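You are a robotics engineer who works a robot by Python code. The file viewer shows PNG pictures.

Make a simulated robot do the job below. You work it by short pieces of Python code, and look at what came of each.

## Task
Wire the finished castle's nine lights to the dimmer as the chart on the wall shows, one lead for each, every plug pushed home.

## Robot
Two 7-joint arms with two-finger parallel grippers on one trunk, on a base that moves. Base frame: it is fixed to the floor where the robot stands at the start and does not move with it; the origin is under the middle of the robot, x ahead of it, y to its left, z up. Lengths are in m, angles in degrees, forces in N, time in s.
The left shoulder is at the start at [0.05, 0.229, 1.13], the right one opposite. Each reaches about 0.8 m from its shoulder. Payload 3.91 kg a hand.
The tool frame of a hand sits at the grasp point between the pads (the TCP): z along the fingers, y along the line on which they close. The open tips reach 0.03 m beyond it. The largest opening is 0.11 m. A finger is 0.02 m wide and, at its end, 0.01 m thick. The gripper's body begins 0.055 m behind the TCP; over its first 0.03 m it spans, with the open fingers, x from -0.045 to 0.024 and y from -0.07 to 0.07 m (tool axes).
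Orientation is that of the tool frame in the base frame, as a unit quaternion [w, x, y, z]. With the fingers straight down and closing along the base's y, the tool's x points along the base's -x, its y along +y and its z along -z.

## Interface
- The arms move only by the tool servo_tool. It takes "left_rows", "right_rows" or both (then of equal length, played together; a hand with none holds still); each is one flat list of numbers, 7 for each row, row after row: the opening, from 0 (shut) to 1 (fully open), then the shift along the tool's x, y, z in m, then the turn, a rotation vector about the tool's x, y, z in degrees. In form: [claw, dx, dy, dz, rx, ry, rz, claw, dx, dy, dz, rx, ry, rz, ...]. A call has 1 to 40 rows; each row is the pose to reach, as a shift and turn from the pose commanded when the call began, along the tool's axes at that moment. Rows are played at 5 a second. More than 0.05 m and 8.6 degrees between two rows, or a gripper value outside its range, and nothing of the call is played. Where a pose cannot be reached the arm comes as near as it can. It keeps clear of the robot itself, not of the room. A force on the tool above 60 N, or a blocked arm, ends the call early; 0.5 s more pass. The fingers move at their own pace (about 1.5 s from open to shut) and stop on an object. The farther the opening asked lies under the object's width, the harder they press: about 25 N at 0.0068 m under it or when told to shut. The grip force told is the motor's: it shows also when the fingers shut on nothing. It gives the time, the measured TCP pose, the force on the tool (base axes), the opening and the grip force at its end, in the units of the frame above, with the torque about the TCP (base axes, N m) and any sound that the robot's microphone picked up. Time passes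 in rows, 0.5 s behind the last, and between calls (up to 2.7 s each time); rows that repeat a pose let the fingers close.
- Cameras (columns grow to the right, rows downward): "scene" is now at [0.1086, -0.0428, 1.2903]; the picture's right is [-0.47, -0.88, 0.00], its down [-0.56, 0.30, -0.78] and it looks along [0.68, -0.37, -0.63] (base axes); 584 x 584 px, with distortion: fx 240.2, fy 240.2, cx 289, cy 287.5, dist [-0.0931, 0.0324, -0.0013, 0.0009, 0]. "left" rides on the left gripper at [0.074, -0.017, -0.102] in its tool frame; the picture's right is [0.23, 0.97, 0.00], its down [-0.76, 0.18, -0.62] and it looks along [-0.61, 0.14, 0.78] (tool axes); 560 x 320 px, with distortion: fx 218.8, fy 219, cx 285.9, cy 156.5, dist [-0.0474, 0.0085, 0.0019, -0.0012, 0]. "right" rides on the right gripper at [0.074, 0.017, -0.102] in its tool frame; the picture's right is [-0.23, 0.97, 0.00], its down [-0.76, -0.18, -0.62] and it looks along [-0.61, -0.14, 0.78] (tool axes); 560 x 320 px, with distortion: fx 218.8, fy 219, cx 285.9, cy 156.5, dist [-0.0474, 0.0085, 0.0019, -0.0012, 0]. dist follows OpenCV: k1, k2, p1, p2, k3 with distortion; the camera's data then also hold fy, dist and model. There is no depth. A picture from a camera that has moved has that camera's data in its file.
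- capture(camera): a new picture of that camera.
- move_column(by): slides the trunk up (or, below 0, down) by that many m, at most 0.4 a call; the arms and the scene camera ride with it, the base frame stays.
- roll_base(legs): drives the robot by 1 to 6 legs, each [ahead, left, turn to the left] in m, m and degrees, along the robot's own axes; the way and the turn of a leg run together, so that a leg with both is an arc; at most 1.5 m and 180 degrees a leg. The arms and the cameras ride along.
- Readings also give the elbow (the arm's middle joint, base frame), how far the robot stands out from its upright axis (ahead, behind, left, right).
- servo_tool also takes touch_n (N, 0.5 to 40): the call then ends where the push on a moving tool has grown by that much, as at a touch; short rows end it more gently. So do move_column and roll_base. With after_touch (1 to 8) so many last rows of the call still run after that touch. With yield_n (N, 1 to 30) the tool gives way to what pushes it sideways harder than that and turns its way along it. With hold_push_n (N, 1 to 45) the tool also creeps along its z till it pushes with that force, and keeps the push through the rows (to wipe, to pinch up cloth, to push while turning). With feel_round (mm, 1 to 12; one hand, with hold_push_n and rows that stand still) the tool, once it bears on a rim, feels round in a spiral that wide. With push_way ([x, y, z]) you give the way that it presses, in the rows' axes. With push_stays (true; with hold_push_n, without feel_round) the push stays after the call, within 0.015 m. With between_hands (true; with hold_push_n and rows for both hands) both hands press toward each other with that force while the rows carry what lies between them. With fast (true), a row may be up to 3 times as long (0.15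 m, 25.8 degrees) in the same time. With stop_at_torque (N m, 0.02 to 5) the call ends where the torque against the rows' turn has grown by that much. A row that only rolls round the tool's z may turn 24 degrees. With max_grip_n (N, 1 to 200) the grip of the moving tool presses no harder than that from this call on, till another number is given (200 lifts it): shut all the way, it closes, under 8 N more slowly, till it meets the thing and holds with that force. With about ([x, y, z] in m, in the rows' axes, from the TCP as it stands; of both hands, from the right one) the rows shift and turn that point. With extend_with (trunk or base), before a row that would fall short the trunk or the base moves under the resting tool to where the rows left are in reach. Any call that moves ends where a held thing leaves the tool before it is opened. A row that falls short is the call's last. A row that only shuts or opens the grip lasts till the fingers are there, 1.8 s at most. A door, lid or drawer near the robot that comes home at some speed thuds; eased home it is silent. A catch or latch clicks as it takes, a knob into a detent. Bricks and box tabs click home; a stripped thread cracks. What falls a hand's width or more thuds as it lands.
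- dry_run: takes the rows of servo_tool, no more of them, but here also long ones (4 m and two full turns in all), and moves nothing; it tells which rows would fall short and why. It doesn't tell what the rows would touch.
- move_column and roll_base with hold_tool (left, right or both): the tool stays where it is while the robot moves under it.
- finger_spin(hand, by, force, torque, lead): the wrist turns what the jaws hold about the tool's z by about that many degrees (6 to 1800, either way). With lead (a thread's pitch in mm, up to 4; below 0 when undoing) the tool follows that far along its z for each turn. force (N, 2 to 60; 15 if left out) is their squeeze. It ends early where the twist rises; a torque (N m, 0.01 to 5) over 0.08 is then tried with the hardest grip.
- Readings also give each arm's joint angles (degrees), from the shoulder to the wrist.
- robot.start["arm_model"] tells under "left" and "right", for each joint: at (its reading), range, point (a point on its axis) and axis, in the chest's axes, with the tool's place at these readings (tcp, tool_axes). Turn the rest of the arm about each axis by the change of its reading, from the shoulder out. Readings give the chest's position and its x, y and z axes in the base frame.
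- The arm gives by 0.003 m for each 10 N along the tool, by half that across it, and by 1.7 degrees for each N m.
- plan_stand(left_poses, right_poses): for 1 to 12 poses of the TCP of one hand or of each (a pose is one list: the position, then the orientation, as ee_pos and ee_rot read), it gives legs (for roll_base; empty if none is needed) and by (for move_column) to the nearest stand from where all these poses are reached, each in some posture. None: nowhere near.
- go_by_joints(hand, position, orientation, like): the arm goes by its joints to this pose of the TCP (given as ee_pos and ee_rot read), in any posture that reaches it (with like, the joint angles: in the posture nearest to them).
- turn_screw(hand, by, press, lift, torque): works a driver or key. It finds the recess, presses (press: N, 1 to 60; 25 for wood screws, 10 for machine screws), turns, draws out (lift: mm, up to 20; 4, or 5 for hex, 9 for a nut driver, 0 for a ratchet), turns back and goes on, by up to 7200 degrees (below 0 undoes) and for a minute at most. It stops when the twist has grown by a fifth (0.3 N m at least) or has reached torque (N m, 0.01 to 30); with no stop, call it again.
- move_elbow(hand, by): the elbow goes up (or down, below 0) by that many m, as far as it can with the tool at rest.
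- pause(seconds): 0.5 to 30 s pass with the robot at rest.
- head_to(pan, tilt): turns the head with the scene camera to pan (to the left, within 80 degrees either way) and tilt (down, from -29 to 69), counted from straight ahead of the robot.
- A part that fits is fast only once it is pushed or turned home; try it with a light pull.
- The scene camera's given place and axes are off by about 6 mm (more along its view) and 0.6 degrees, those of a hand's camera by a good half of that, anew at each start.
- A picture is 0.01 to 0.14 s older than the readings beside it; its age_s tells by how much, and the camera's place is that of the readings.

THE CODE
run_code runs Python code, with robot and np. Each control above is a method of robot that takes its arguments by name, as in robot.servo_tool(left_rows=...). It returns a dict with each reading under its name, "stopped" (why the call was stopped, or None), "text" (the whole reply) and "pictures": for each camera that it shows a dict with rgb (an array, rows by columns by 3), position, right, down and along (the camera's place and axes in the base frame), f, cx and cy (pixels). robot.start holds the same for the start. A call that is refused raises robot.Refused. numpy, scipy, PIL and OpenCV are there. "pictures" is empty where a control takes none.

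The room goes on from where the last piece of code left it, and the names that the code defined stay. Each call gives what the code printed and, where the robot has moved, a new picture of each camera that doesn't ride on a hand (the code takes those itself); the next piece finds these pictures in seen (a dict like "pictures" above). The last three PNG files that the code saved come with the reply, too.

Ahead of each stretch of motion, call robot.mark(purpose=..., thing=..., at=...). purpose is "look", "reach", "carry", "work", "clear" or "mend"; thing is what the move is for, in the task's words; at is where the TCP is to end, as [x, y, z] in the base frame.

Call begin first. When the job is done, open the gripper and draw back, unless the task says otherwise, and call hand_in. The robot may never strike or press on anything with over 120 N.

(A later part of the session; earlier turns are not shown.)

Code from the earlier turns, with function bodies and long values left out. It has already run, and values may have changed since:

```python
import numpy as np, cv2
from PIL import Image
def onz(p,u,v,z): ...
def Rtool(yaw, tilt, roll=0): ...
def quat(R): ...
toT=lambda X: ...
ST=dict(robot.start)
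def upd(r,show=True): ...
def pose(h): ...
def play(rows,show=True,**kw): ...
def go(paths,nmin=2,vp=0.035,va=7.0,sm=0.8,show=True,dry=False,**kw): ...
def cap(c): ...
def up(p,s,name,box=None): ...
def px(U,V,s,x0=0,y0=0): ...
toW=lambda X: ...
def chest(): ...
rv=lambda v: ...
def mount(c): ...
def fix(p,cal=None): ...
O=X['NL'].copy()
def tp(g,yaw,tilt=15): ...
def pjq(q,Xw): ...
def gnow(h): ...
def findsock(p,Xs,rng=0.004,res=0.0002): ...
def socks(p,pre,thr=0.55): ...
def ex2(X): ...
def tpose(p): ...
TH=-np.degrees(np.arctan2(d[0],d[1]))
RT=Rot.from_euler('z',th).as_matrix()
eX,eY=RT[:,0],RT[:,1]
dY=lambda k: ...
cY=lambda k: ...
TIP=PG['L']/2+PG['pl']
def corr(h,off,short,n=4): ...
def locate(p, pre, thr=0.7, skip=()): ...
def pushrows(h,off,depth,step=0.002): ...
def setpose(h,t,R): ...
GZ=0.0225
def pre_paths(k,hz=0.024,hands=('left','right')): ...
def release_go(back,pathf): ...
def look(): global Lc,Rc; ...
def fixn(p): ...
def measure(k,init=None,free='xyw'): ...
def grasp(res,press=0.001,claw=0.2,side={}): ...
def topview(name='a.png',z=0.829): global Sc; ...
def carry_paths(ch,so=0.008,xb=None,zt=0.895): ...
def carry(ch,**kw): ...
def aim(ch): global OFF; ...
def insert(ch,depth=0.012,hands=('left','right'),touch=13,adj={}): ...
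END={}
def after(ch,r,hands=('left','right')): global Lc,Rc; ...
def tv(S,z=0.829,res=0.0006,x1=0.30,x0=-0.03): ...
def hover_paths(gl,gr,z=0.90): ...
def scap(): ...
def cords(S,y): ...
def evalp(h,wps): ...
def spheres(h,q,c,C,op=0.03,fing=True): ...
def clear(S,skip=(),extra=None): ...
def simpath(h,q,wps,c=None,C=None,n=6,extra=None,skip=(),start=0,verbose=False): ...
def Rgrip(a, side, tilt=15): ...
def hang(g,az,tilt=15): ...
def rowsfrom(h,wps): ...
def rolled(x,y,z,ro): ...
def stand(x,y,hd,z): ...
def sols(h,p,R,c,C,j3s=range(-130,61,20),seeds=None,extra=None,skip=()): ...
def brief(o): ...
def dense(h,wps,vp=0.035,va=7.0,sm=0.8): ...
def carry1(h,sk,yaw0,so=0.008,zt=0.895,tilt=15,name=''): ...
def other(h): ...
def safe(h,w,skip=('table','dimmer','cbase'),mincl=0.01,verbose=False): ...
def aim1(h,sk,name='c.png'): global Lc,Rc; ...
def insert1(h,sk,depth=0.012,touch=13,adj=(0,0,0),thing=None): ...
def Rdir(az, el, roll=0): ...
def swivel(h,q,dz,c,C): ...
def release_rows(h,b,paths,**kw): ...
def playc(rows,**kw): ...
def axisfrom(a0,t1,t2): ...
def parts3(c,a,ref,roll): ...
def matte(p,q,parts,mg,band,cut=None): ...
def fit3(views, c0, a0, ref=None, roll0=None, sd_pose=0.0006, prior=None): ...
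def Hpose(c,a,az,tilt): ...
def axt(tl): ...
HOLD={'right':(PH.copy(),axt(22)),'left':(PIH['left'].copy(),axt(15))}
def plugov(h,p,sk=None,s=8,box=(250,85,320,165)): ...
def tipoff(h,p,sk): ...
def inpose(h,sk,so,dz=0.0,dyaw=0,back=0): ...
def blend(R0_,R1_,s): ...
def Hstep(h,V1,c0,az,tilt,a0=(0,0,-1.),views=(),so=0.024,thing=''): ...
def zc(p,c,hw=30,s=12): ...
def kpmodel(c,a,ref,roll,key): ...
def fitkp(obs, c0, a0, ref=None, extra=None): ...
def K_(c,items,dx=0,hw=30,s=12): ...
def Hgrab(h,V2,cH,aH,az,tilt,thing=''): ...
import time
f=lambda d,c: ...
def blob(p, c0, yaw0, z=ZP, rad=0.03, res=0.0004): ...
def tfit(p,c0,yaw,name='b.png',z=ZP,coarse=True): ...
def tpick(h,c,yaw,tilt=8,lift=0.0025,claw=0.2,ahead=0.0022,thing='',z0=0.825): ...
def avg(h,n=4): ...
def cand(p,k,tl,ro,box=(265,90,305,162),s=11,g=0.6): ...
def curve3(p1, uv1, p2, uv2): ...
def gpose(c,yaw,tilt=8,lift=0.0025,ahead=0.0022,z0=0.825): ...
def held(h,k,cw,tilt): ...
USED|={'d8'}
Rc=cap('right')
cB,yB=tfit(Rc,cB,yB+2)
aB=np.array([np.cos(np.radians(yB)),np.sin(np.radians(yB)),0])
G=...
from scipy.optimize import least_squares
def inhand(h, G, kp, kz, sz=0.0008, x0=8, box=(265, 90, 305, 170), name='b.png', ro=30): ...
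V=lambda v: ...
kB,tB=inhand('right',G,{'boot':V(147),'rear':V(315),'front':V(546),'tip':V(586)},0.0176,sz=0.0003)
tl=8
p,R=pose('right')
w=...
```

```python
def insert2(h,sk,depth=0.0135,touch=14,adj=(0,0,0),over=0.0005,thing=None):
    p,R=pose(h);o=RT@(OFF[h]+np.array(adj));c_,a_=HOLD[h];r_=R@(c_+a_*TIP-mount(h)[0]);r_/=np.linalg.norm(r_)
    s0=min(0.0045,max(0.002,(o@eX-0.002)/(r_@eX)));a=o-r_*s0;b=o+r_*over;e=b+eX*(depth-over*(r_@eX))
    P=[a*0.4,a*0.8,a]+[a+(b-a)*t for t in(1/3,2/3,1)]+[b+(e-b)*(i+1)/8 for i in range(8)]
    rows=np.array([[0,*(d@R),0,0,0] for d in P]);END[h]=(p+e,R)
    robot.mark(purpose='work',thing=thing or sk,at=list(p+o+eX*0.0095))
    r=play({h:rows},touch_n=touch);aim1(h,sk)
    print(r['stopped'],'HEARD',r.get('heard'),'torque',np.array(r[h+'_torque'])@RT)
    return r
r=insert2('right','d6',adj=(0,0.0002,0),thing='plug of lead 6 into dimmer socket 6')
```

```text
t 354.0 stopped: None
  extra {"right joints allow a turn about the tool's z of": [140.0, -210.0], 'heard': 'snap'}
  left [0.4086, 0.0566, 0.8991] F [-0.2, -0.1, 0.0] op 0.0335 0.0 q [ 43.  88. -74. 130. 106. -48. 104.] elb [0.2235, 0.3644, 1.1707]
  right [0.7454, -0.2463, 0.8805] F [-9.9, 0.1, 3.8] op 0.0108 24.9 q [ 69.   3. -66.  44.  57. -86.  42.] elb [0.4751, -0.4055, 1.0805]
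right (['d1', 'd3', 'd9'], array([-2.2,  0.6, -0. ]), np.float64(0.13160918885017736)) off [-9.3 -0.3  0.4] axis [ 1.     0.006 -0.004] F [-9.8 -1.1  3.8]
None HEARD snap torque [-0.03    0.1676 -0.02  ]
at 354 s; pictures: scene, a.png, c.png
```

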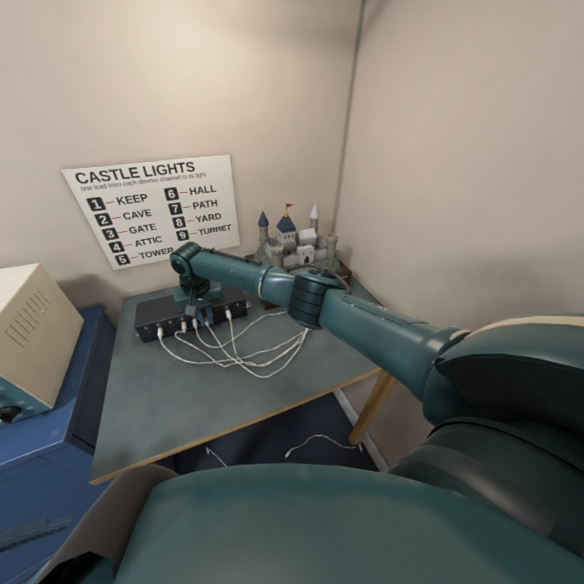

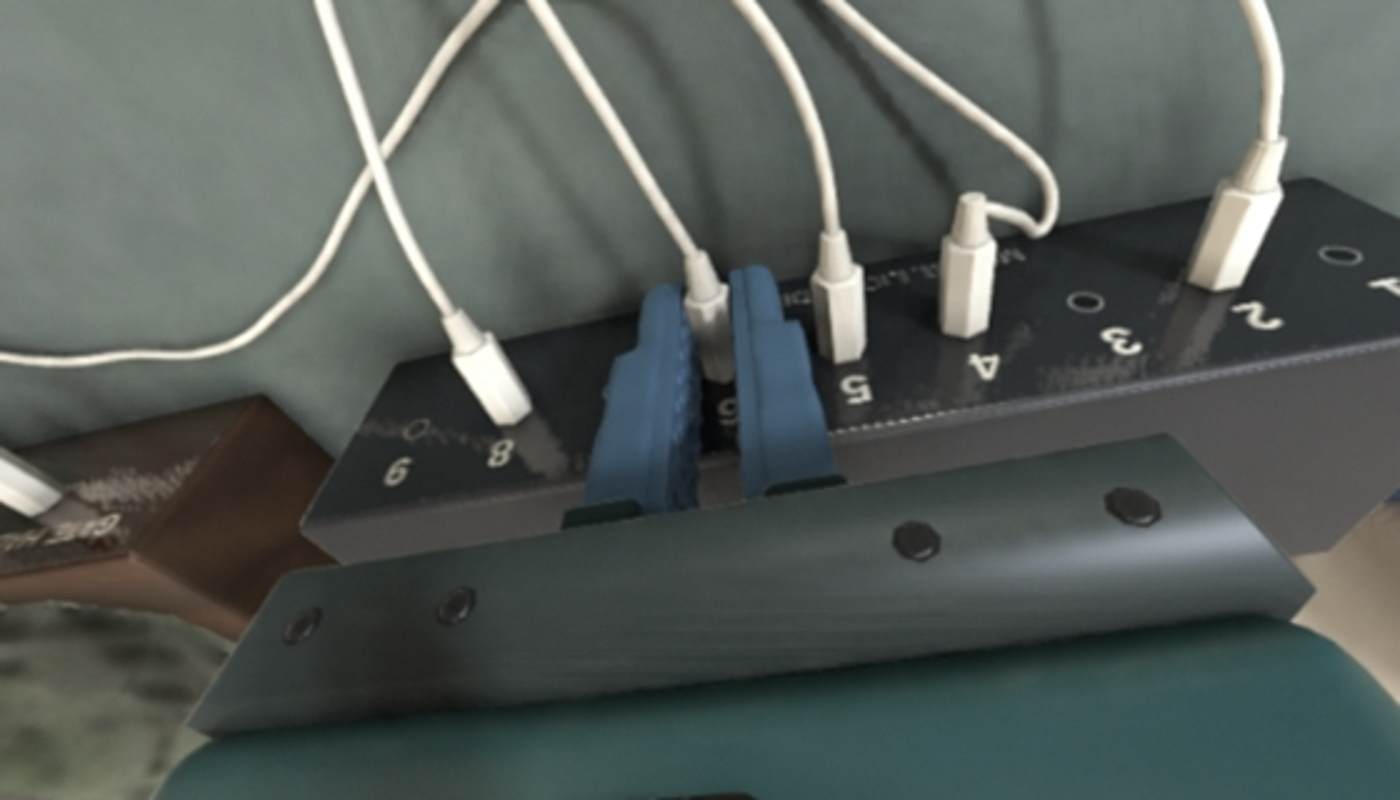

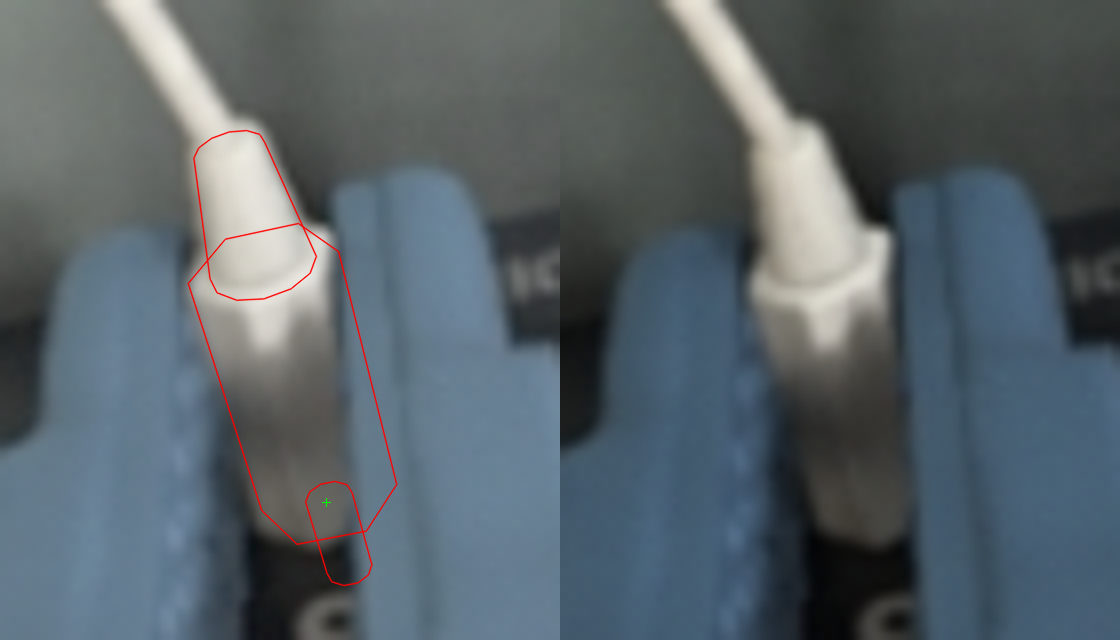

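```python
USED|={'d6'}
La=avg('left',4);S=avg('scene',3)
def gam(p,g=0.6): q=dict(p);q['rgb']=(255*(p['rgb']/255.)**g).astype('u1');return q
up(gam(La),2.5,'a.png');up(gam(La),7,'b.png',box=(170,0,330,190));up(gam(S),5,'c.png',box=(160,380,420,490))
for k in ('stands out','trunk travel left (down, up)','robot x, y, heading','chest position'): print(k,ST[k])
```

```text
stands out [0.649, 0.295, 0.601, 0.3]
trunk travel left (down, up) [-0.406, 0.097]
robot x, y, heading [0.1403, -0.1718, -1.2]
chest position [0.1368, -0.1733, 1.1873]
at 359 s; pictures: a.png, b.png, c.png
```

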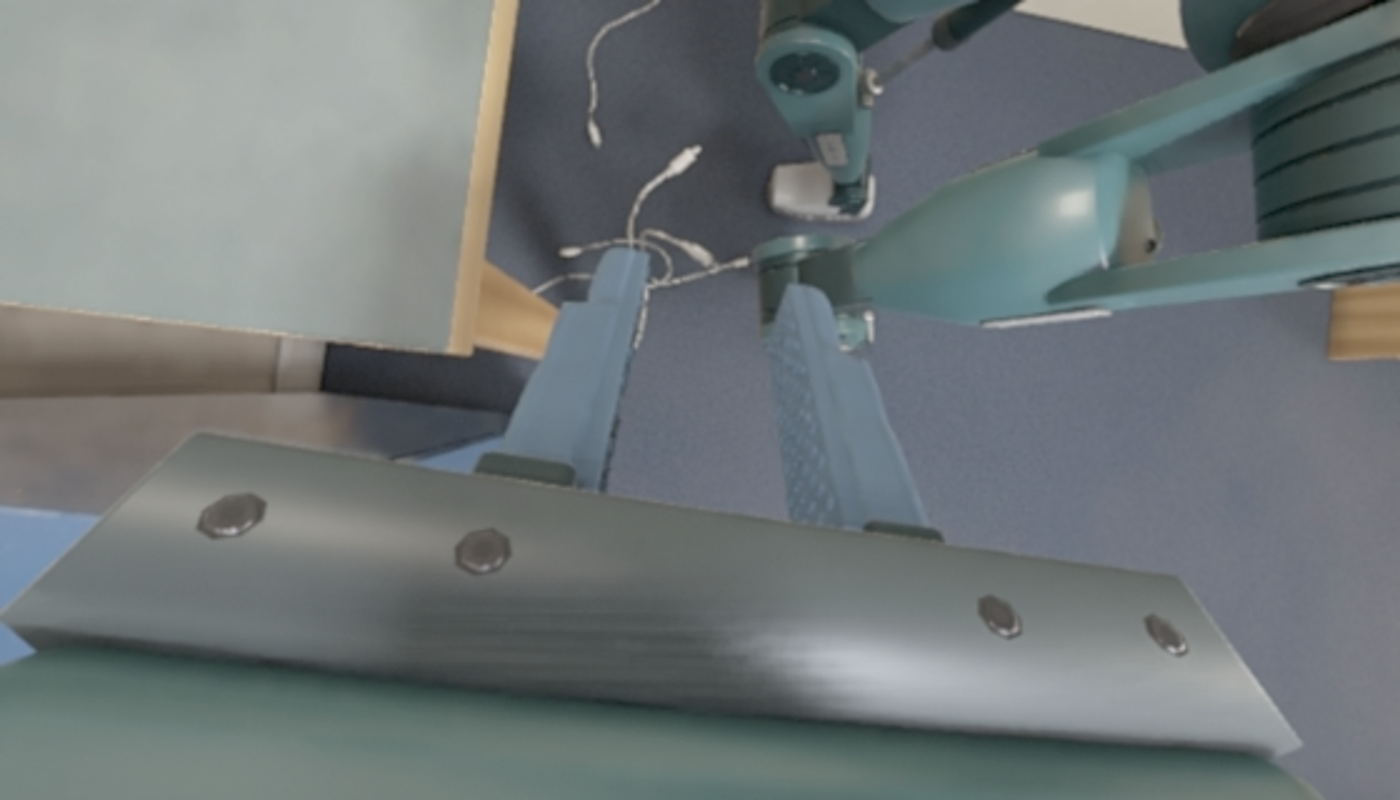

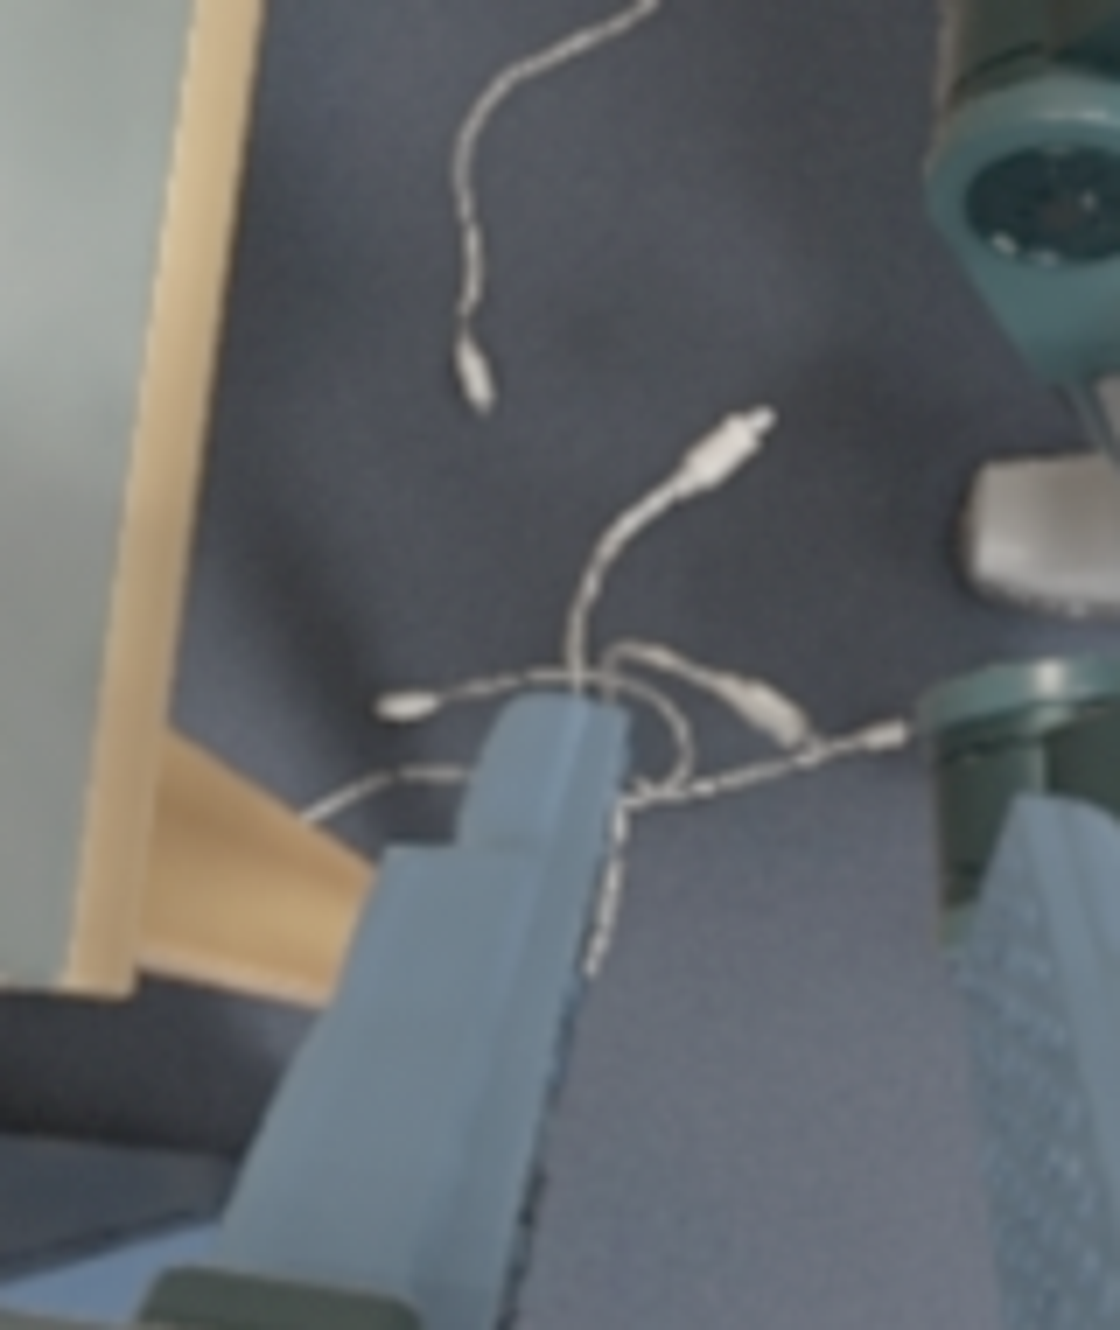

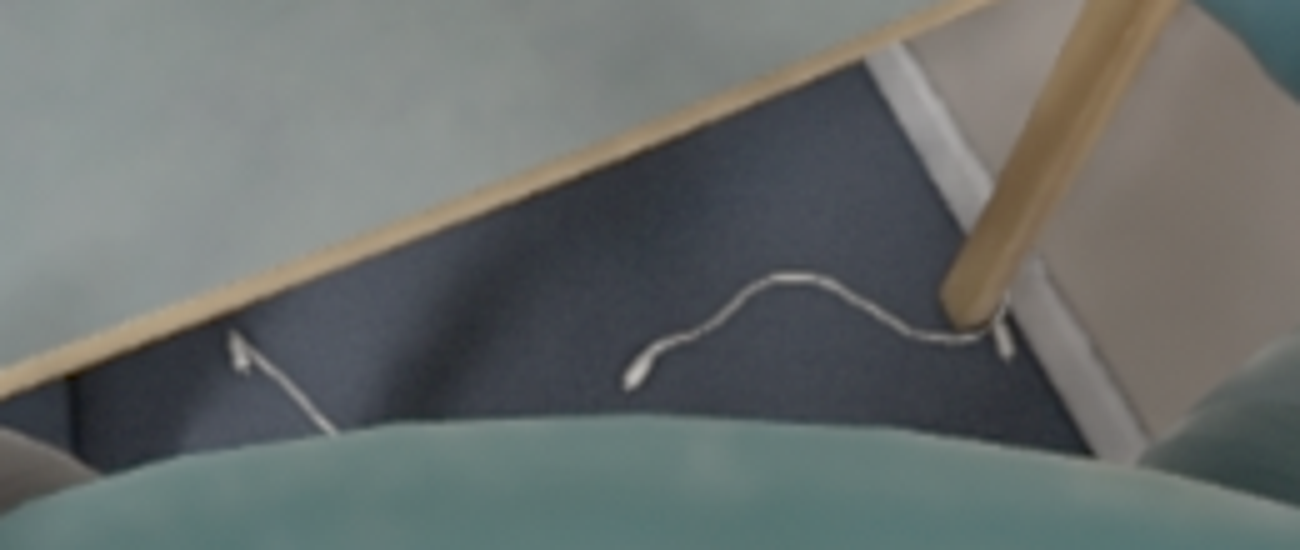

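```python
q=fixn(La);print('cam',toT(q['position']))
for tipb in (((772,412),(672,492)),((815,745),(715,680))):
    a_,b_=[np.array(px(*u,7,170,0)) for u in tipb]
    for z in (0.45,0.5,0.55,0.6):
        A_,B_=onz(q,*a_,z),onz(q,*b_,z);print(z,toT(A_).round(3),toT(B_).round(3),round(np.linalg.norm(A_-B_),4))
print('base',toT([*ST['robot x, y, heading'][:2],0]))
p,R=pose('right')
for P,Rr in (([-0.03,-0.50,0.93],Rdir(90,60,0)),([-0.03,-0.48,0.93],Rdir(80,55,0)),([-0.02,-0.45,0.93],Rdir(95,65,0))):
    w=[(p-eX*0.005+[0,0,0.024],R),tp([0.18,-0.32,0.95],25,15),(toW([0.06,-0.43,0.97]),blend(Rtool(TH+25,15),Rr,0.6)),(toW(P),Rr)]
    res=simpath('right',ST['right_joint angles'],w,extra=other('right'),skip=('dimmer',),start=6);print(res[0].round(),res[1:])
```

```text
cam [-0.0759  0.0097  1.0162]
0.45 [-0.077 -0.245  0.45 ] [-0.044 -0.209  0.45 ] 0.0486
0.5 [-0.077 -0.222  0.5  ] [-0.047 -0.19   0.5  ] 0.0443
0.55 [-0.077 -0.2    0.55 ] [-0.05 -0.17  0.55] 0.04
0.6 [-0.077 -0.177  0.6  ] [-0.053 -0.151  0.6  ] 0.0357
0.45 [-0.108 -0.122  0.45 ] [-0.068 -0.141  0.45 ] 0.0439
0.5 [-0.105 -0.111  0.5  ] [-0.069 -0.128  0.5  ] 0.04
0.55 [-0.102 -0.099  0.55 ] [-0.07  -0.115  0.55 ] 0.0362
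0.6 [-0.099 -0.087  0.6  ] [-0.07  -0.101  0.6  ] 0.0323
base [-0.323  -0.2554  0.    ]
[ 10. 101. -39. 136. 105. -43. 122.] ((8.458892618239133, 4), (-0.0402732866878152, 'wall:2'))
[  6. 103. -39. 139. 102. -30. 132.] ((5.239988109089211, 4), (-0.03977785037370378, 'wall:2'))
[ 19.  78. -35. 137.  86. -68. 140.] ((6.825732884928698, 4), (-0.029028281458378144, 'wall:2'))
at 359 s; pictures: none, as the robot has not moved
```

```python
def ps(h,P,Rm):
    pose_=[float(x) for x in list(toW(P))+list(quat(Rm))]
    try:
        r=robot.plan_stand(**{h+'_poses':[pose_]});return {k:v for k,v in r.items() if k in('legs','by')} or r['text'][:300]
    except robot.Refused as e: return str(e)
for h in ('left','right'):
    for P in ([-0.178,-0.243,0.028],[0.113,-0.439,0.028],[0.133,-0.22,0.028],[-0.25,0.15,0.028],[-0.6,0.3,0.028],[-0.06,-0.2,0.5],[-0.085,-0.125,0.5]):
        print(h,P,ps(h,P,Rtool(TH,0)))
```

```text
left [-0.178, -0.243, 0.028] {'legs': None, 'by': None}
left [0.113, -0.439, 0.028] {'legs': None, 'by': None}
left [0.133, -0.22, 0.028] {'legs': None, 'by': None}
left [-0.25, 0.15, 0.028] {'legs': None, 'by': None}
left [-0.6, 0.3, 0.028] {'legs': None, 'by': None}
left [-0.06, -0.2, 0.5] {'legs': [], 'by': -0.2}
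left [-0.085, -0.125, 0.5] {'legs': [], 'by': -0.3}
right [-0.178, -0.243, 0.028] {'legs': None, 'by': None}
right [0.113, -0.439, 0.028] {'legs': None, 'by': None}
right [0.133, -0.22, 0.028] {'legs': None, 'by': None}
right [-0.25, 0.15, 0.028] {'legs': None, 'by': None}
right [-0.6, 0.3, 0.028] {'legs': None, 'by': None}
right [-0.06, -0.2, 0.5] {'legs': [], 'by': -0.2}
right [-0.085, -0.125, 0.5] {'legs': [], 'by': -0.3}
at 365 s; pictures: scene
```

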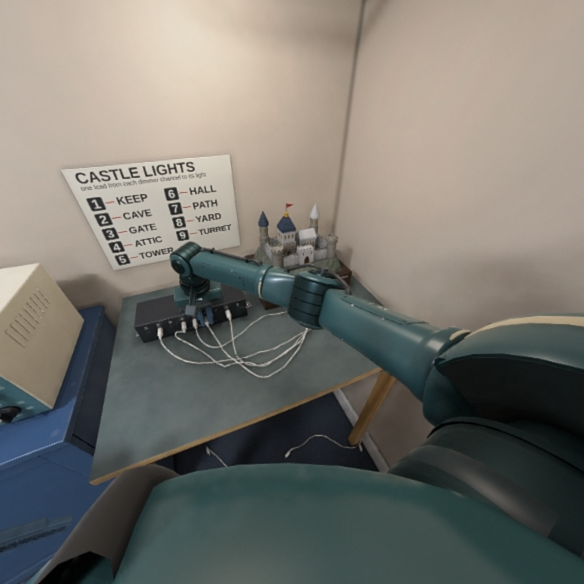

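```python
pose_=[float(x) for x in list(toW([-0.25,0.15,0.028]))+list(quat(Rtool(TH,0)))]
print(robot.plan_stand(left_poses=[pose_])['text'])
for z in (0.04,0.06,0.09,0.13,0.2,0.3):
    print(z,ps('left',[-0.28,0.15,z],Rtool(TH,0)),ps('left',[-0.28,0.15,z],Rdir(90,78,90)))
```

```text
legs: None
by: None
0.04 {'legs': [[-0.075, 0.075, 0.0]], 'by': -0.4} {'legs': [], 'by': -0.4}
0.06 {'legs': [], 'by': -0.4} {'legs': [], 'by': -0.4}
0.09 {'legs': [], 'by': -0.4} {'legs': [], 'by': -0.4}
0.13 {'legs': [], 'by': -0.4} {'legs': [], 'by': -0.4}
0.2 {'legs': [], 'by': -0.4} {'legs': [], 'by': -0.4}
0.3 {'legs': [], 'by': -0.3} {'legs': [], 'by': -0.3}
at 370 s; pictures: scene
```

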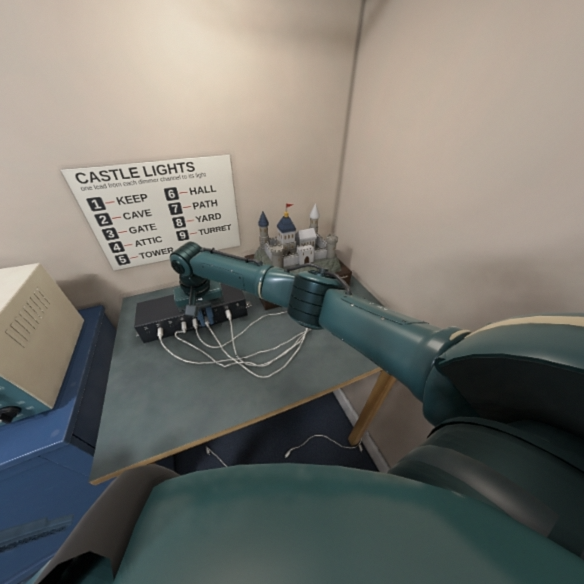

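```python
def rob():
    x,y,h0=ST['robot x, y, heading'];c=np.array(ST['chest axes'][0]);h0=np.arctan2(c[1],c[0]);return np.array([x,y,0.]),rv([0,0,h0])
def psr(h,P,Rm):
    o,Rb=rob();pose_=[float(x) for x in list(o+Rb@np.array(P))+list(quat(Rb@Rm))]
    r=robot.plan_stand(**{h+'_poses':[pose_]});return r['legs'],r['by']
t0=time.time()
for z in (0.035,0.03,0.026):
    for y in (0.33,0.37,0.41):
        print(z,y,[psr('left',[0.06,y,z],Rtool(yaw,tl)) for yaw,tl in ((0,0),(90,12),(90,20))])
print(time.time()-t0)
```

```text
0.035 0.33 [(None, None), ([[-0.15, 0.0, 0.0], [0.0, 0.0, -15.0]], -0.4), (None, None)]
0.035 0.37 [([], -0.4), ([[-0.3, 0.375, 0.0], [0.0, 0.0, -90.0]], -0.4), (None, None)]
0.035 0.41 [([[-0.075, 0.075, 0.0]], -0.4), ([[-0.15, 0.075, 0.0], [0.0, 0.0, -30.0]], -0.4), (None, None)]
0.03 0.33 [(None, None), (None, None), (None, None)]
0.03 0.37 [(None, None), (None, None), (None, None)]
0.03 0.41 [([[-0.075, 0.075, 0.0], [0.0, 0.0, -15.0]], -0.4), (None, None), (None, None)]
0.026 0.33 [(None, None), (None, None), (None, None)]
0.026 0.37 [(None, None), (None, None), (None, None)]
0.026 0.41 [(None, None), (None, None), (None, None)]
23.118804216384888
at 379 s; pictures: scene
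```

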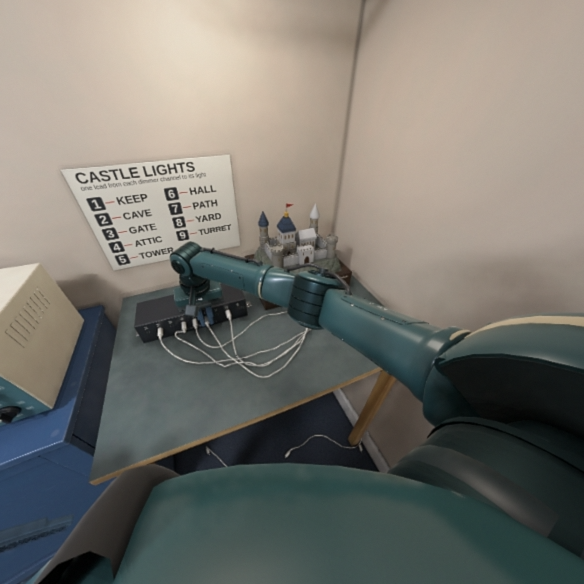

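```python
q=fixn(La)
for u in ((1330,358),(1330,290),(1020,15),(1180,45),(770,190),(875,190),(875,330),(595,133),(568,252),(742,262),(637,345),(535,292),(555,310),(323,345),(323,392)):
    print(u,toT(onz(q,*px(*u,2.5),0.003)).round(3))
qs=fix(S)
for u in ((636,370),(790,275),(960,340),(1005,345),(240,355),(335,432),(965,328),(1090,450),(865,62)):
    print('scene',u,toT(onz(qs,*px(*u,5,160,380),0.003)).round(3))
def floorv(p,x1=0.5,x0=-1.3,y1=0.7,y0=-0.9,res=0.002,z=0.003):
    q=fixn(p) if p['cam']!='scene' else fix(p);Xg,Yg=np.meshgrid(np.arange(x1,x0,-res),np.arange(y1,y0,-res),indexing='ij');P=np.c_[Xg.ravel(),Yg.ravel(),np.full(Xg.size,z)]@RT.T+O
    d=(P-q['position'])@np.array([q['right'],q['down'],q['along']]).T;ok=(d[:,2]>0.02)&(np.hypot(d[:,0],d[:,1])<1.9*d[:,2]);uv=pjq(q,P).astype('f4');uv[~ok]=-9
    im=cv2.remap(gam(p)['rgb'],uv[:,0].reshape(Xg.shape),uv[:,1].reshape(Xg.shape),cv2.INTER_CUBIC);st=0.2 if res>0.0012 else 0.1
    for x in np.arange(np.ceil(x0/st)*st,x1,st): cv2.putText(im,'%.1f'%x,(0,int((x1-x)/res)+4),0,0.5,(255,255,0),1)
    for y in np.arange(np.ceil(y0/st)*st,y1,st): cv2.putText(im,'%.1f'%y,(int((y1-y)/res)-16,im.shape[0]-5),0,0.5,(255,255,0),1)
    return im
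Image.fromarray(floorv(La)).save('a.png')
up(dict(robot.start['pictures']['scene']),1.5,'b.png')
```

```text
(1330, 358) [-1.484 -0.225  0.003]
(1330, 290) [-1.468 -0.372  0.003]
(1020, 15) [-0.685 -0.822  0.003]
(1180, 45) [-1.05  -0.834  0.003]
(770, 190) [-0.217 -0.384  0.003]
(875, 190) [-0.42  -0.415  0.003]
(875, 330) [-0.45  -0.147  0.003]
(595, 133) [ 0.118 -0.443  0.003]
(568, 252) [ 0.139 -0.217  0.003]
(742, 262) [-0.18  -0.241  0.003]
(637, 345) [-0.005 -0.063  0.003]
(535, 292) [ 0.189 -0.137  0.003]
(555, 310) [ 0.15  -0.109  0.003]
(323, 345) [0.551 0.003 0.003]
(323, 392) [0.541 0.086 0.003]
scene (636, 370) [ 0.117 -0.435  0.003]
scene (790, 275) [ 0.138 -0.617  0.003]
scene (960, 340) [ 0.015 -0.745  0.003]
scene (1005, 345) [-0.007 -0.784  0.003]
scene (240, 355) [ 0.274 -0.075  0.003]
scene (335, 432) [ 0.175 -0.149  0.003]
scene (965, 328) [ 0.023 -0.756  0.003]
scene (1090, 450) [-0.115 -0.806  0.003]
scene (865, 62) [ 0.314 -0.808  0.003]
at 379 s; pictures: a.png, b.png
```

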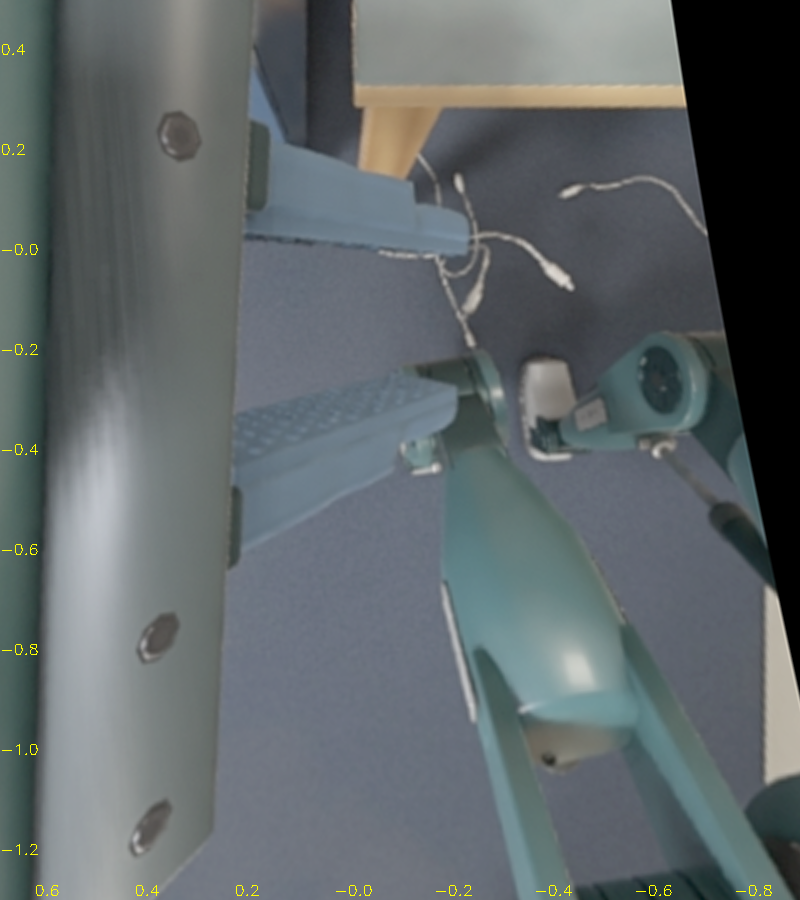

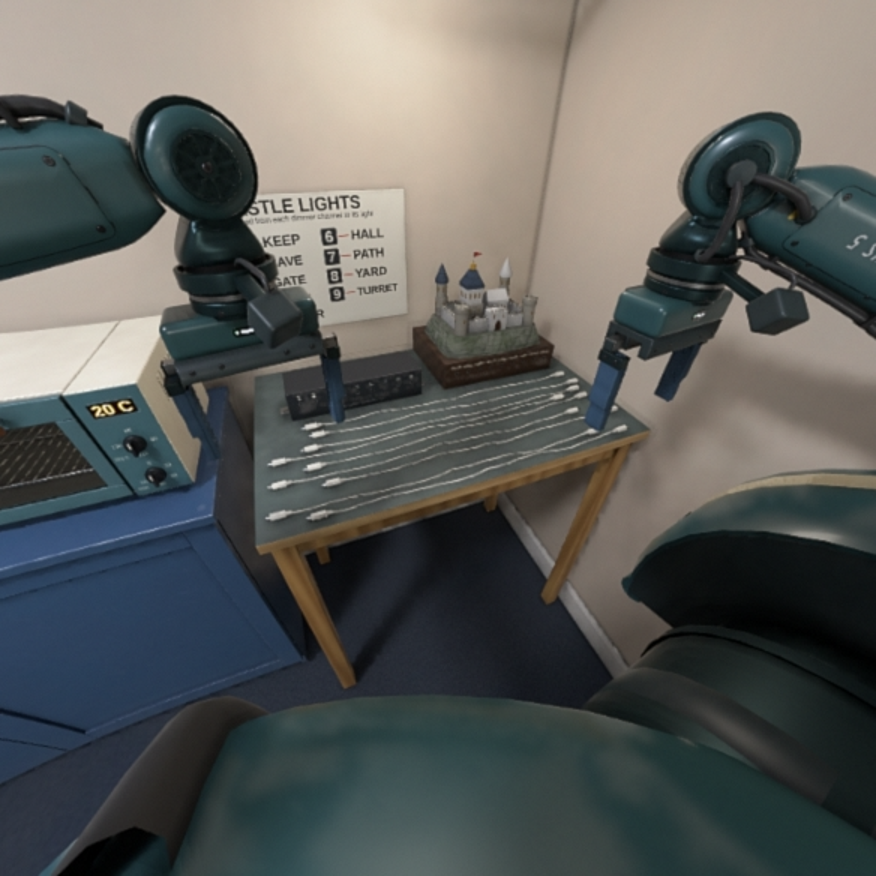

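```python
o,Rb=rob()
H1=toW([-0.06,-0.207,0.48]);H2=toW([-0.087,-0.125,0.48]);print((H1-o)@Rb,(H2-o)@Rb)
for z in (0.50,0.48,0.46,0.43,0.39,0.33):
    print(z,psr('left',[0.267,0.022,z],Rtool(-135,0)),psr('left',[0.248,0.107,z],Rtool(150,0)),psr('right',[0.267,0.022,z],Rtool(-135,0)))
```

```text
[0.2665 0.0219 0.48  ] [0.2479 0.1062 0.48  ]
0.5 ([[-0.075, 0.0, 0.0]], -0.2) ([[-0.075, -0.075, 0.0]], -0.1) ([[-0.075, 0.0, 0.0]], -0.2)
0.48 ([[-0.075, 0.0, 0.0]], -0.2) ([[-0.075, 0.0, 0.0]], -0.2) ([[-0.075, 0.075, 0.0]], -0.2)
0.46 ([[-0.075, 0.0, 0.0]], -0.2) ([[-0.075, 0.0, 0.0]], -0.2) ([[-0.075, 0.075, 0.0]], -0.2)
0.43 ([[-0.075, -0.075, 0.0]], -0.2) ([[-0.075, 0.0, 0.0]], -0.2) ([[-0.075, 0.0, 0.0]], -0.3)
0.39 ([[-0.075, -0.075, 0.0]], -0.3) ([[-0.075, -0.075, 0.0]], -0.2) ([[-0.075, -0.075, 0.0]], -0.4)
0.33 ([[-0.075, -0.075, 0.0]], -0.3) ([[-0.075, -0.075, 0.0]], -0.3) ([[-0.075, 0.15, 0.0]], -0.3)
at 385 s; pictures: scene
```

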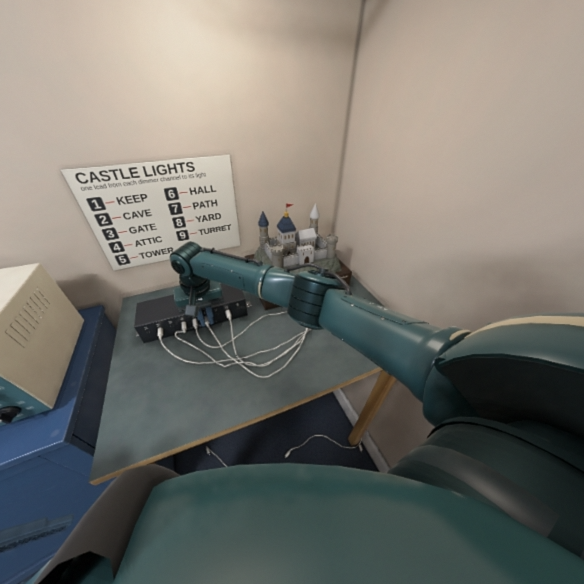

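```python
for z in (0.50,0.48,0.46,0.42,0.36):
    print(z,psr('left',[0.267,0.022,z],Rtool(0,0)),psr('left',[0.267,0.022,z],Rtool(-90,0)),psr('left',[0.2,0.1,z],Rtool(0,0)))
for yaw in (-180,-135,-90,-45,45,90,135):
    print(yaw,psr('left',[0.267,0.022,0.56],Rtool(yaw,0)),psr('left',[0.267,0.022,0.505],Rtool(yaw,0)))
```

```text
0.5 ([], -0.2) ([[-0.075, 0.0, 0.0]], -0.2) ([[-0.075, 0.0, 0.0]], -0.1)
0.48 ([], -0.2) ([[-0.075, 0.0, 0.0]], -0.2) ([[-0.075, 0.0, 0.0]], -0.1)
0.46 ([[-0.075, 0.0, 0.0]], -0.2) ([[-0.075, 0.0, 0.0]], -0.2) ([[-0.075, -0.15, 0.0]], -0.1)
0.42 ([[-0.075, 0.0, 0.0]], -0.3) ([[-0.075, 0.0, 0.0]], -0.3) ([[-0.075, -0.15, 0.0]], -0.2)
0.36 ([[-0.075, 0.0, 0.0]], -0.3) ([[-0.075, -0.15, 0.0]], -0.3) ([[-0.075, -0.15, 0.0]], -0.2)
-180 ([], -0.1) ([], -0.1)
-135 ([], -0.1) ([[-0.075, 0.0, 0.0]], -0.2)
-90 ([], -0.1) ([[-0.075, 0.0, 0.0]], -0.2)
-45 ([], -0.1) ([[-0.075, 0.0, 0.0]], -0.2)
45 ([], -0.1) ([[-0.075, 0.0, 0.0]], -0.2)
90 ([], -0.1) ([[-0.075, 0.0, 0.0]], -0.2)
135 ([], -0.1) ([[-0.075, 0.0, 0.0]], -0.2)
at 394 s; pictures: scene
```

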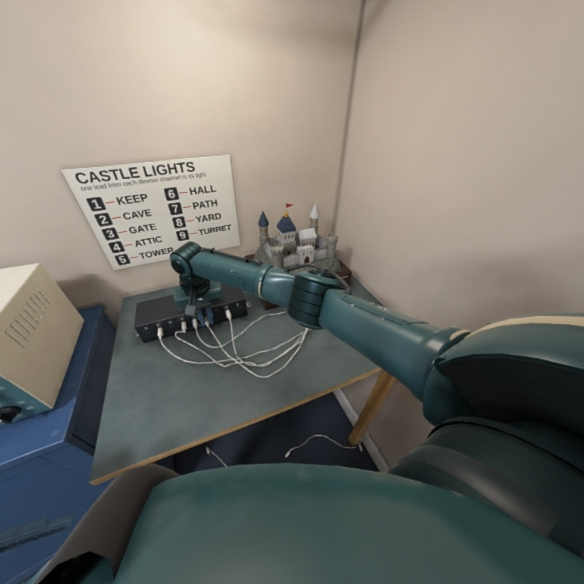

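```python
p,R=pose('right')
w=[(p-eX*0.005+[0,0,0.026],R,0.2,0.015),(*tp([0.225,-0.30,0.935],8,14),0.25),(*tp([0.185,-0.40,0.96],20,22),0.3)]
safe('right',w)
robot.mark(purpose='clear',thing='plug of lead 6 in dimmer socket 6',at=list(w[-1][0]))
playc(release_rows('right',0.004,{'right':w}))
robot.mark(purpose='mend',thing='fallen leads, backing off to reach them',at=list(w[-1][0]-eX*0.3))
r=upd(robot.roll_base(legs=[[-0.30,0.0,0.0]]));print(ST['robot x, y, heading'],toT(rob()[0]),r.get('heard'))
La=avg('left',2);S=avg('scene',2);up(gam(La),2.5,'a.png');Image.fromarray(floorv(S,0.6,-0.4,0.3,-0.9,0.001)).save('b.png')
```

```text
right [ 60.  48. -59. 113.  60. -88.  42.] ((19.543231501664053, 6), (0.06718456843881844, 'wall:2'))
t 397.6 stopped: None
  extra {"right joints allow a turn about the tool's z of": [150.0, -220.0]}
  left [0.4087, 0.0568, 0.8981] F [0.5, -0.5, 0.3] op 0.0335 0.1 q [ 43.  88. -74. 130. 106. -48. 104.] elb [0.2235, 0.3644, 1.1707]
  right [0.6215, -0.3778, 0.9793] F [-0.3, 0.0, -0.4] op 0.0326 0.1 q [ 59.  48. -57. 114.  59. -89.  41.] elb [0.3723, -0.6262, 1.0818]
t 399.7 stopped: None
  left [0.1031, 0.0615, 0.8996] F [-0.5, 0.3, -0.6] op 0.0335 0.1 q [ 43.  88. -74. 130. 106. -47. 104.] elb [-0.0799, 0.368, 1.1669]
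  right [0.3141, -0.373, 0.9796] F [0.5, 0.5, 0.3] op 0.0326 0.0 q [ 59.  48. -57. 114.  59. -89.  41.] elb [0.0654, -0.6228, 1.0819]
[-0.169, -0.1662, -1.3] [-0.6308 -0.2863  0.    ] None
at 401 s; pictures: scene, a.png, b.png
```

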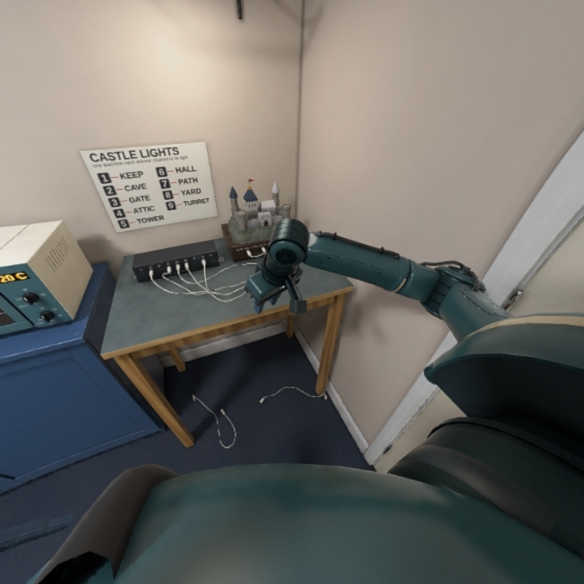

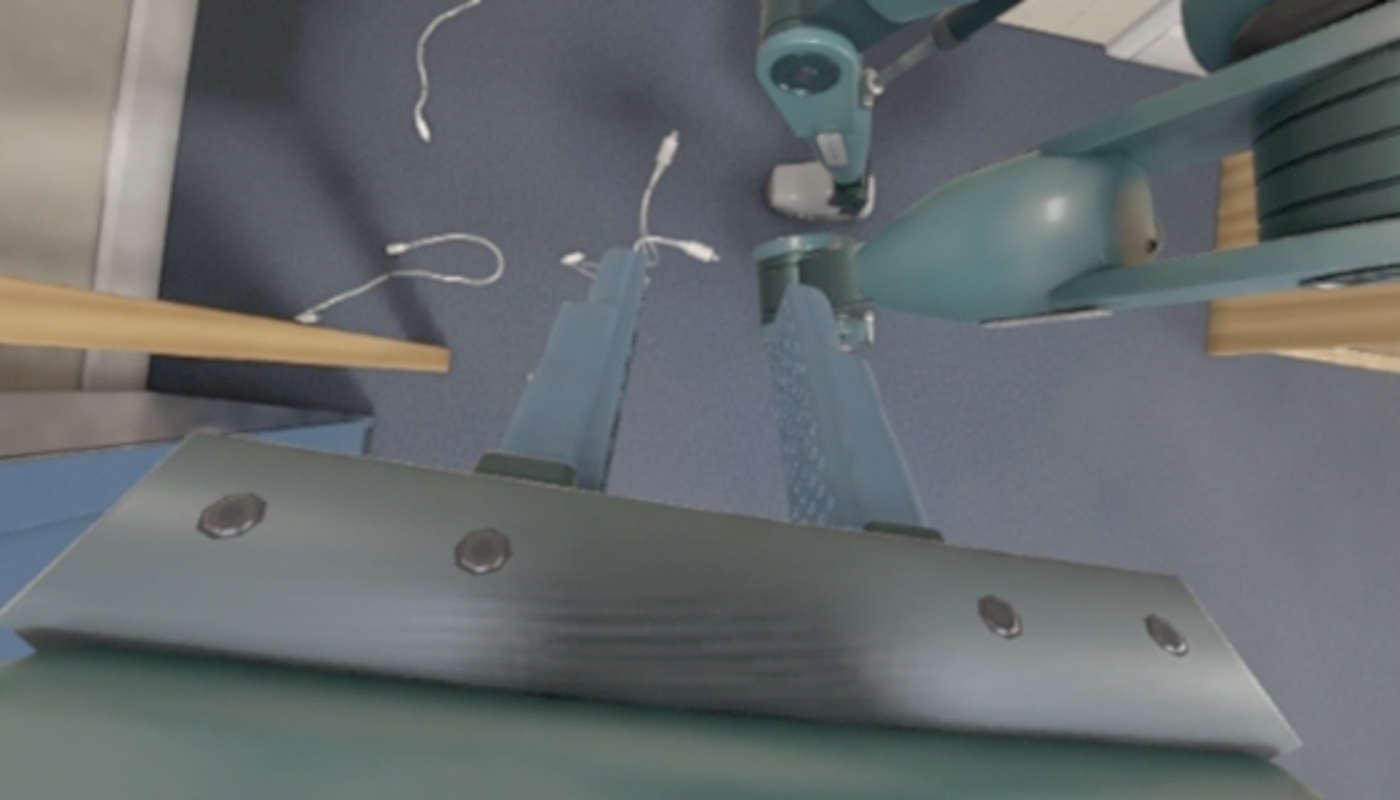

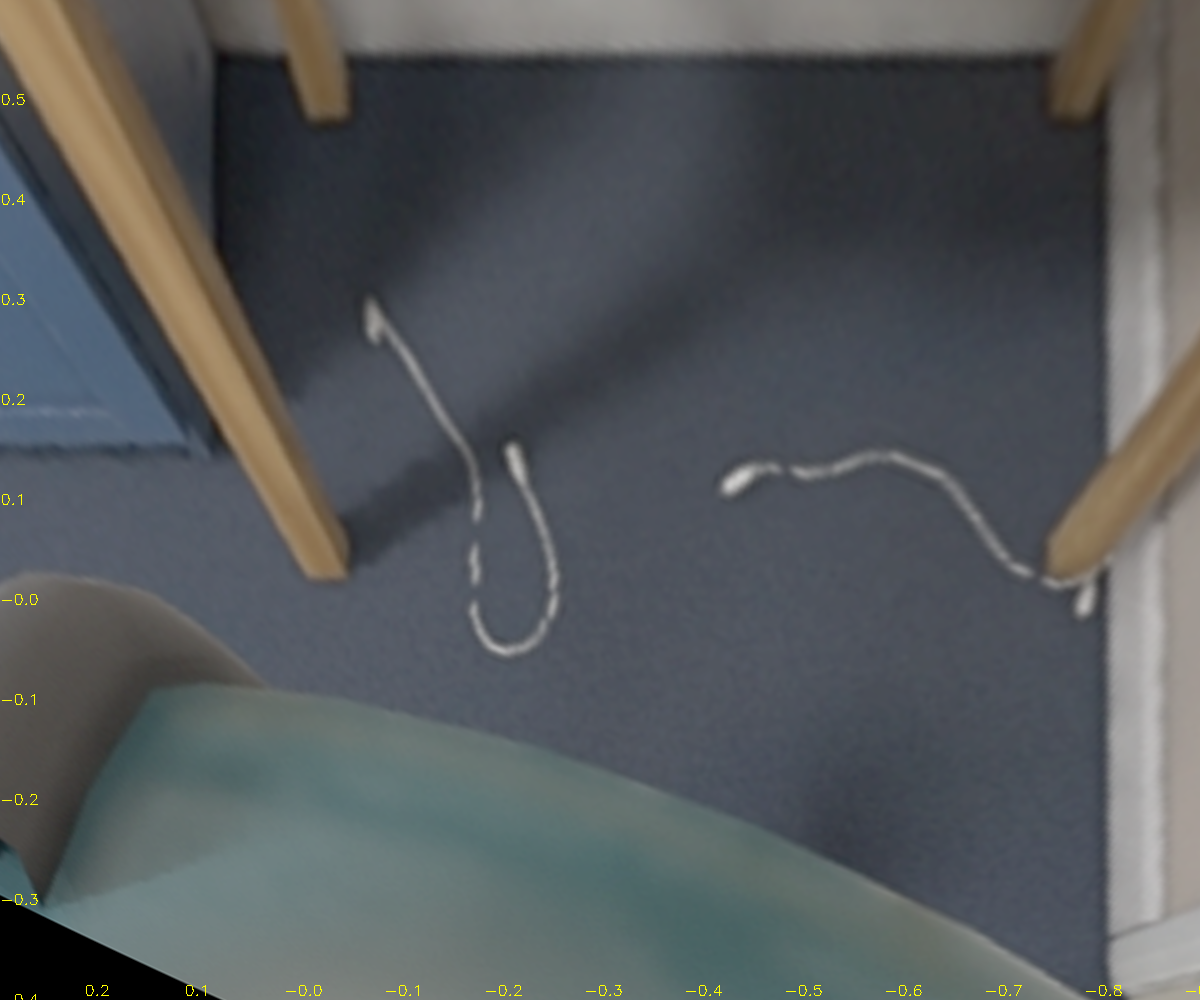

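```python
o,Rb=rob();HD=np.degrees(np.arctan2(Rb[1,0],Rb[0,0]))
def toR(P): o,Rb=rob();return (np.array(P)-o)@Rb
def frR(P): o,Rb=rob();return o+Rb@np.array(P,float)
def tpR(g,yaw,tilt=10,roll=0):
    o,Rb=rob();R=Rb@Rtool(yaw,tilt,roll);return frR(g)-R[:,2]*GZ,R
La=avg('left',2);up(gam(La),8,'a.png',box=(200,40,310,165));q=fixn(La)
for tip,boot in (((676,130),(660,172)),((719,259),(682,245))):
    for z in (0.45,0.48,0.51):
        A_,B_=[toR(onz(q,*px(*u,2.5),z)) for u in(tip,boot)];d=A_-B_;print(z,(0.5*(A_+B_)).round(3),round(np.degrees(np.arctan2(d[1],d[0]))),np.linalg.norm(d).round(4))
print(toR(onz(q,*px(572,260,2.5),0.005)),toR(onz(q,*px(530,378,2.5),0.005)))
c,C=chest();c2=c-[0,0,0.2];ql=np.array(ST['left_joint angles'])
for g,yaw in (([0.275,0.0,0.485],-110),([0.25,0.11,0.485],-195)):
    g=np.array(g);w=[tpR(g+[0.02,0.08,0.14],yaw*0.7-25,20),tpR(g+[0,0,0.05],yaw),tpR(g,yaw)]
    print(simpath('left',ql,w,c=c2,C=C,verbose=True))
```

```text
0.45 [ 0.283 -0.007  0.45 ] -109 0.0478
0.48 [0.283 0.006 0.48 ] -109 0.0453
0.51 [0.283 0.019 0.51 ] -109 0.0428
0.45 [0.248 0.097 0.45 ] 161 0.0409
0.48 [0.249 0.105 0.48 ] 161 0.0387
0.51 [0.251 0.112 0.51 ] 161 0.0365
[0.4602 0.0077 0.005 ] [0.5317 0.2239 0.005 ]
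    [ 38.  44. -68. 125.  62. -79. 329.] elbow [-0.472  0.163  0.806] wrist [-0.337 -0.105  0.825] (-157.39686006181978, 7) (0.2659306341118832, 'table:11')
    [ 37.  23. -82. 108.  45. -83. 331.] elbow [-0.435  0.064  0.753] wrist [-0.348 -0.224  0.744] (-159.03333709615907, 7) (0.2659306341118832, 'table:11')
    [ 34.  21. -84. 100.  42. -75. 328.] elbow [-0.446  0.057  0.742] wrist [-0.348 -0.223  0.694] (-159.03333709615907, 7) (0.2659306341118832, 'table:11')
(array([ 33.9602,  21.4316, -83.9695,  99.9145,  41.6704, -75.4341, 327.6305]), (-159.03333709615907, 7), (0.2659306341118832, 'table:11'))
    [ 48.  56. -75. 122.  80. -88. 261.] elbow [-0.484  0.204  0.862] wrist [-0.315 -0.041  0.825] (-89.46446876631103, 7) (0.2499103778156094, 'table:8')
    [ 44.  35. -90. 115.  54. -86. 247.] elbow [-0.436  0.127  0.798] wrist [-0.356 -0.158  0.744] (-89.46446876631103, 7) (0.24977770625105514, 'table:8')
    [ 41.  33. -93. 107.  50. -80. 244.] elbow [-0.443  0.116  0.782] wrist [-0.357 -0.158  0.694] (-89.46446876631103, 7) (0.24977770625105514, 'table:8')
(array([ 40.9722,  33.3328, -92.5517, 106.727 ,  50.3703, -80.2008, 243.857 ]), (-89.46446876631103, 7), (0.24977770625105514, 'table:8'))
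at 404 s; pictures: a.png
```

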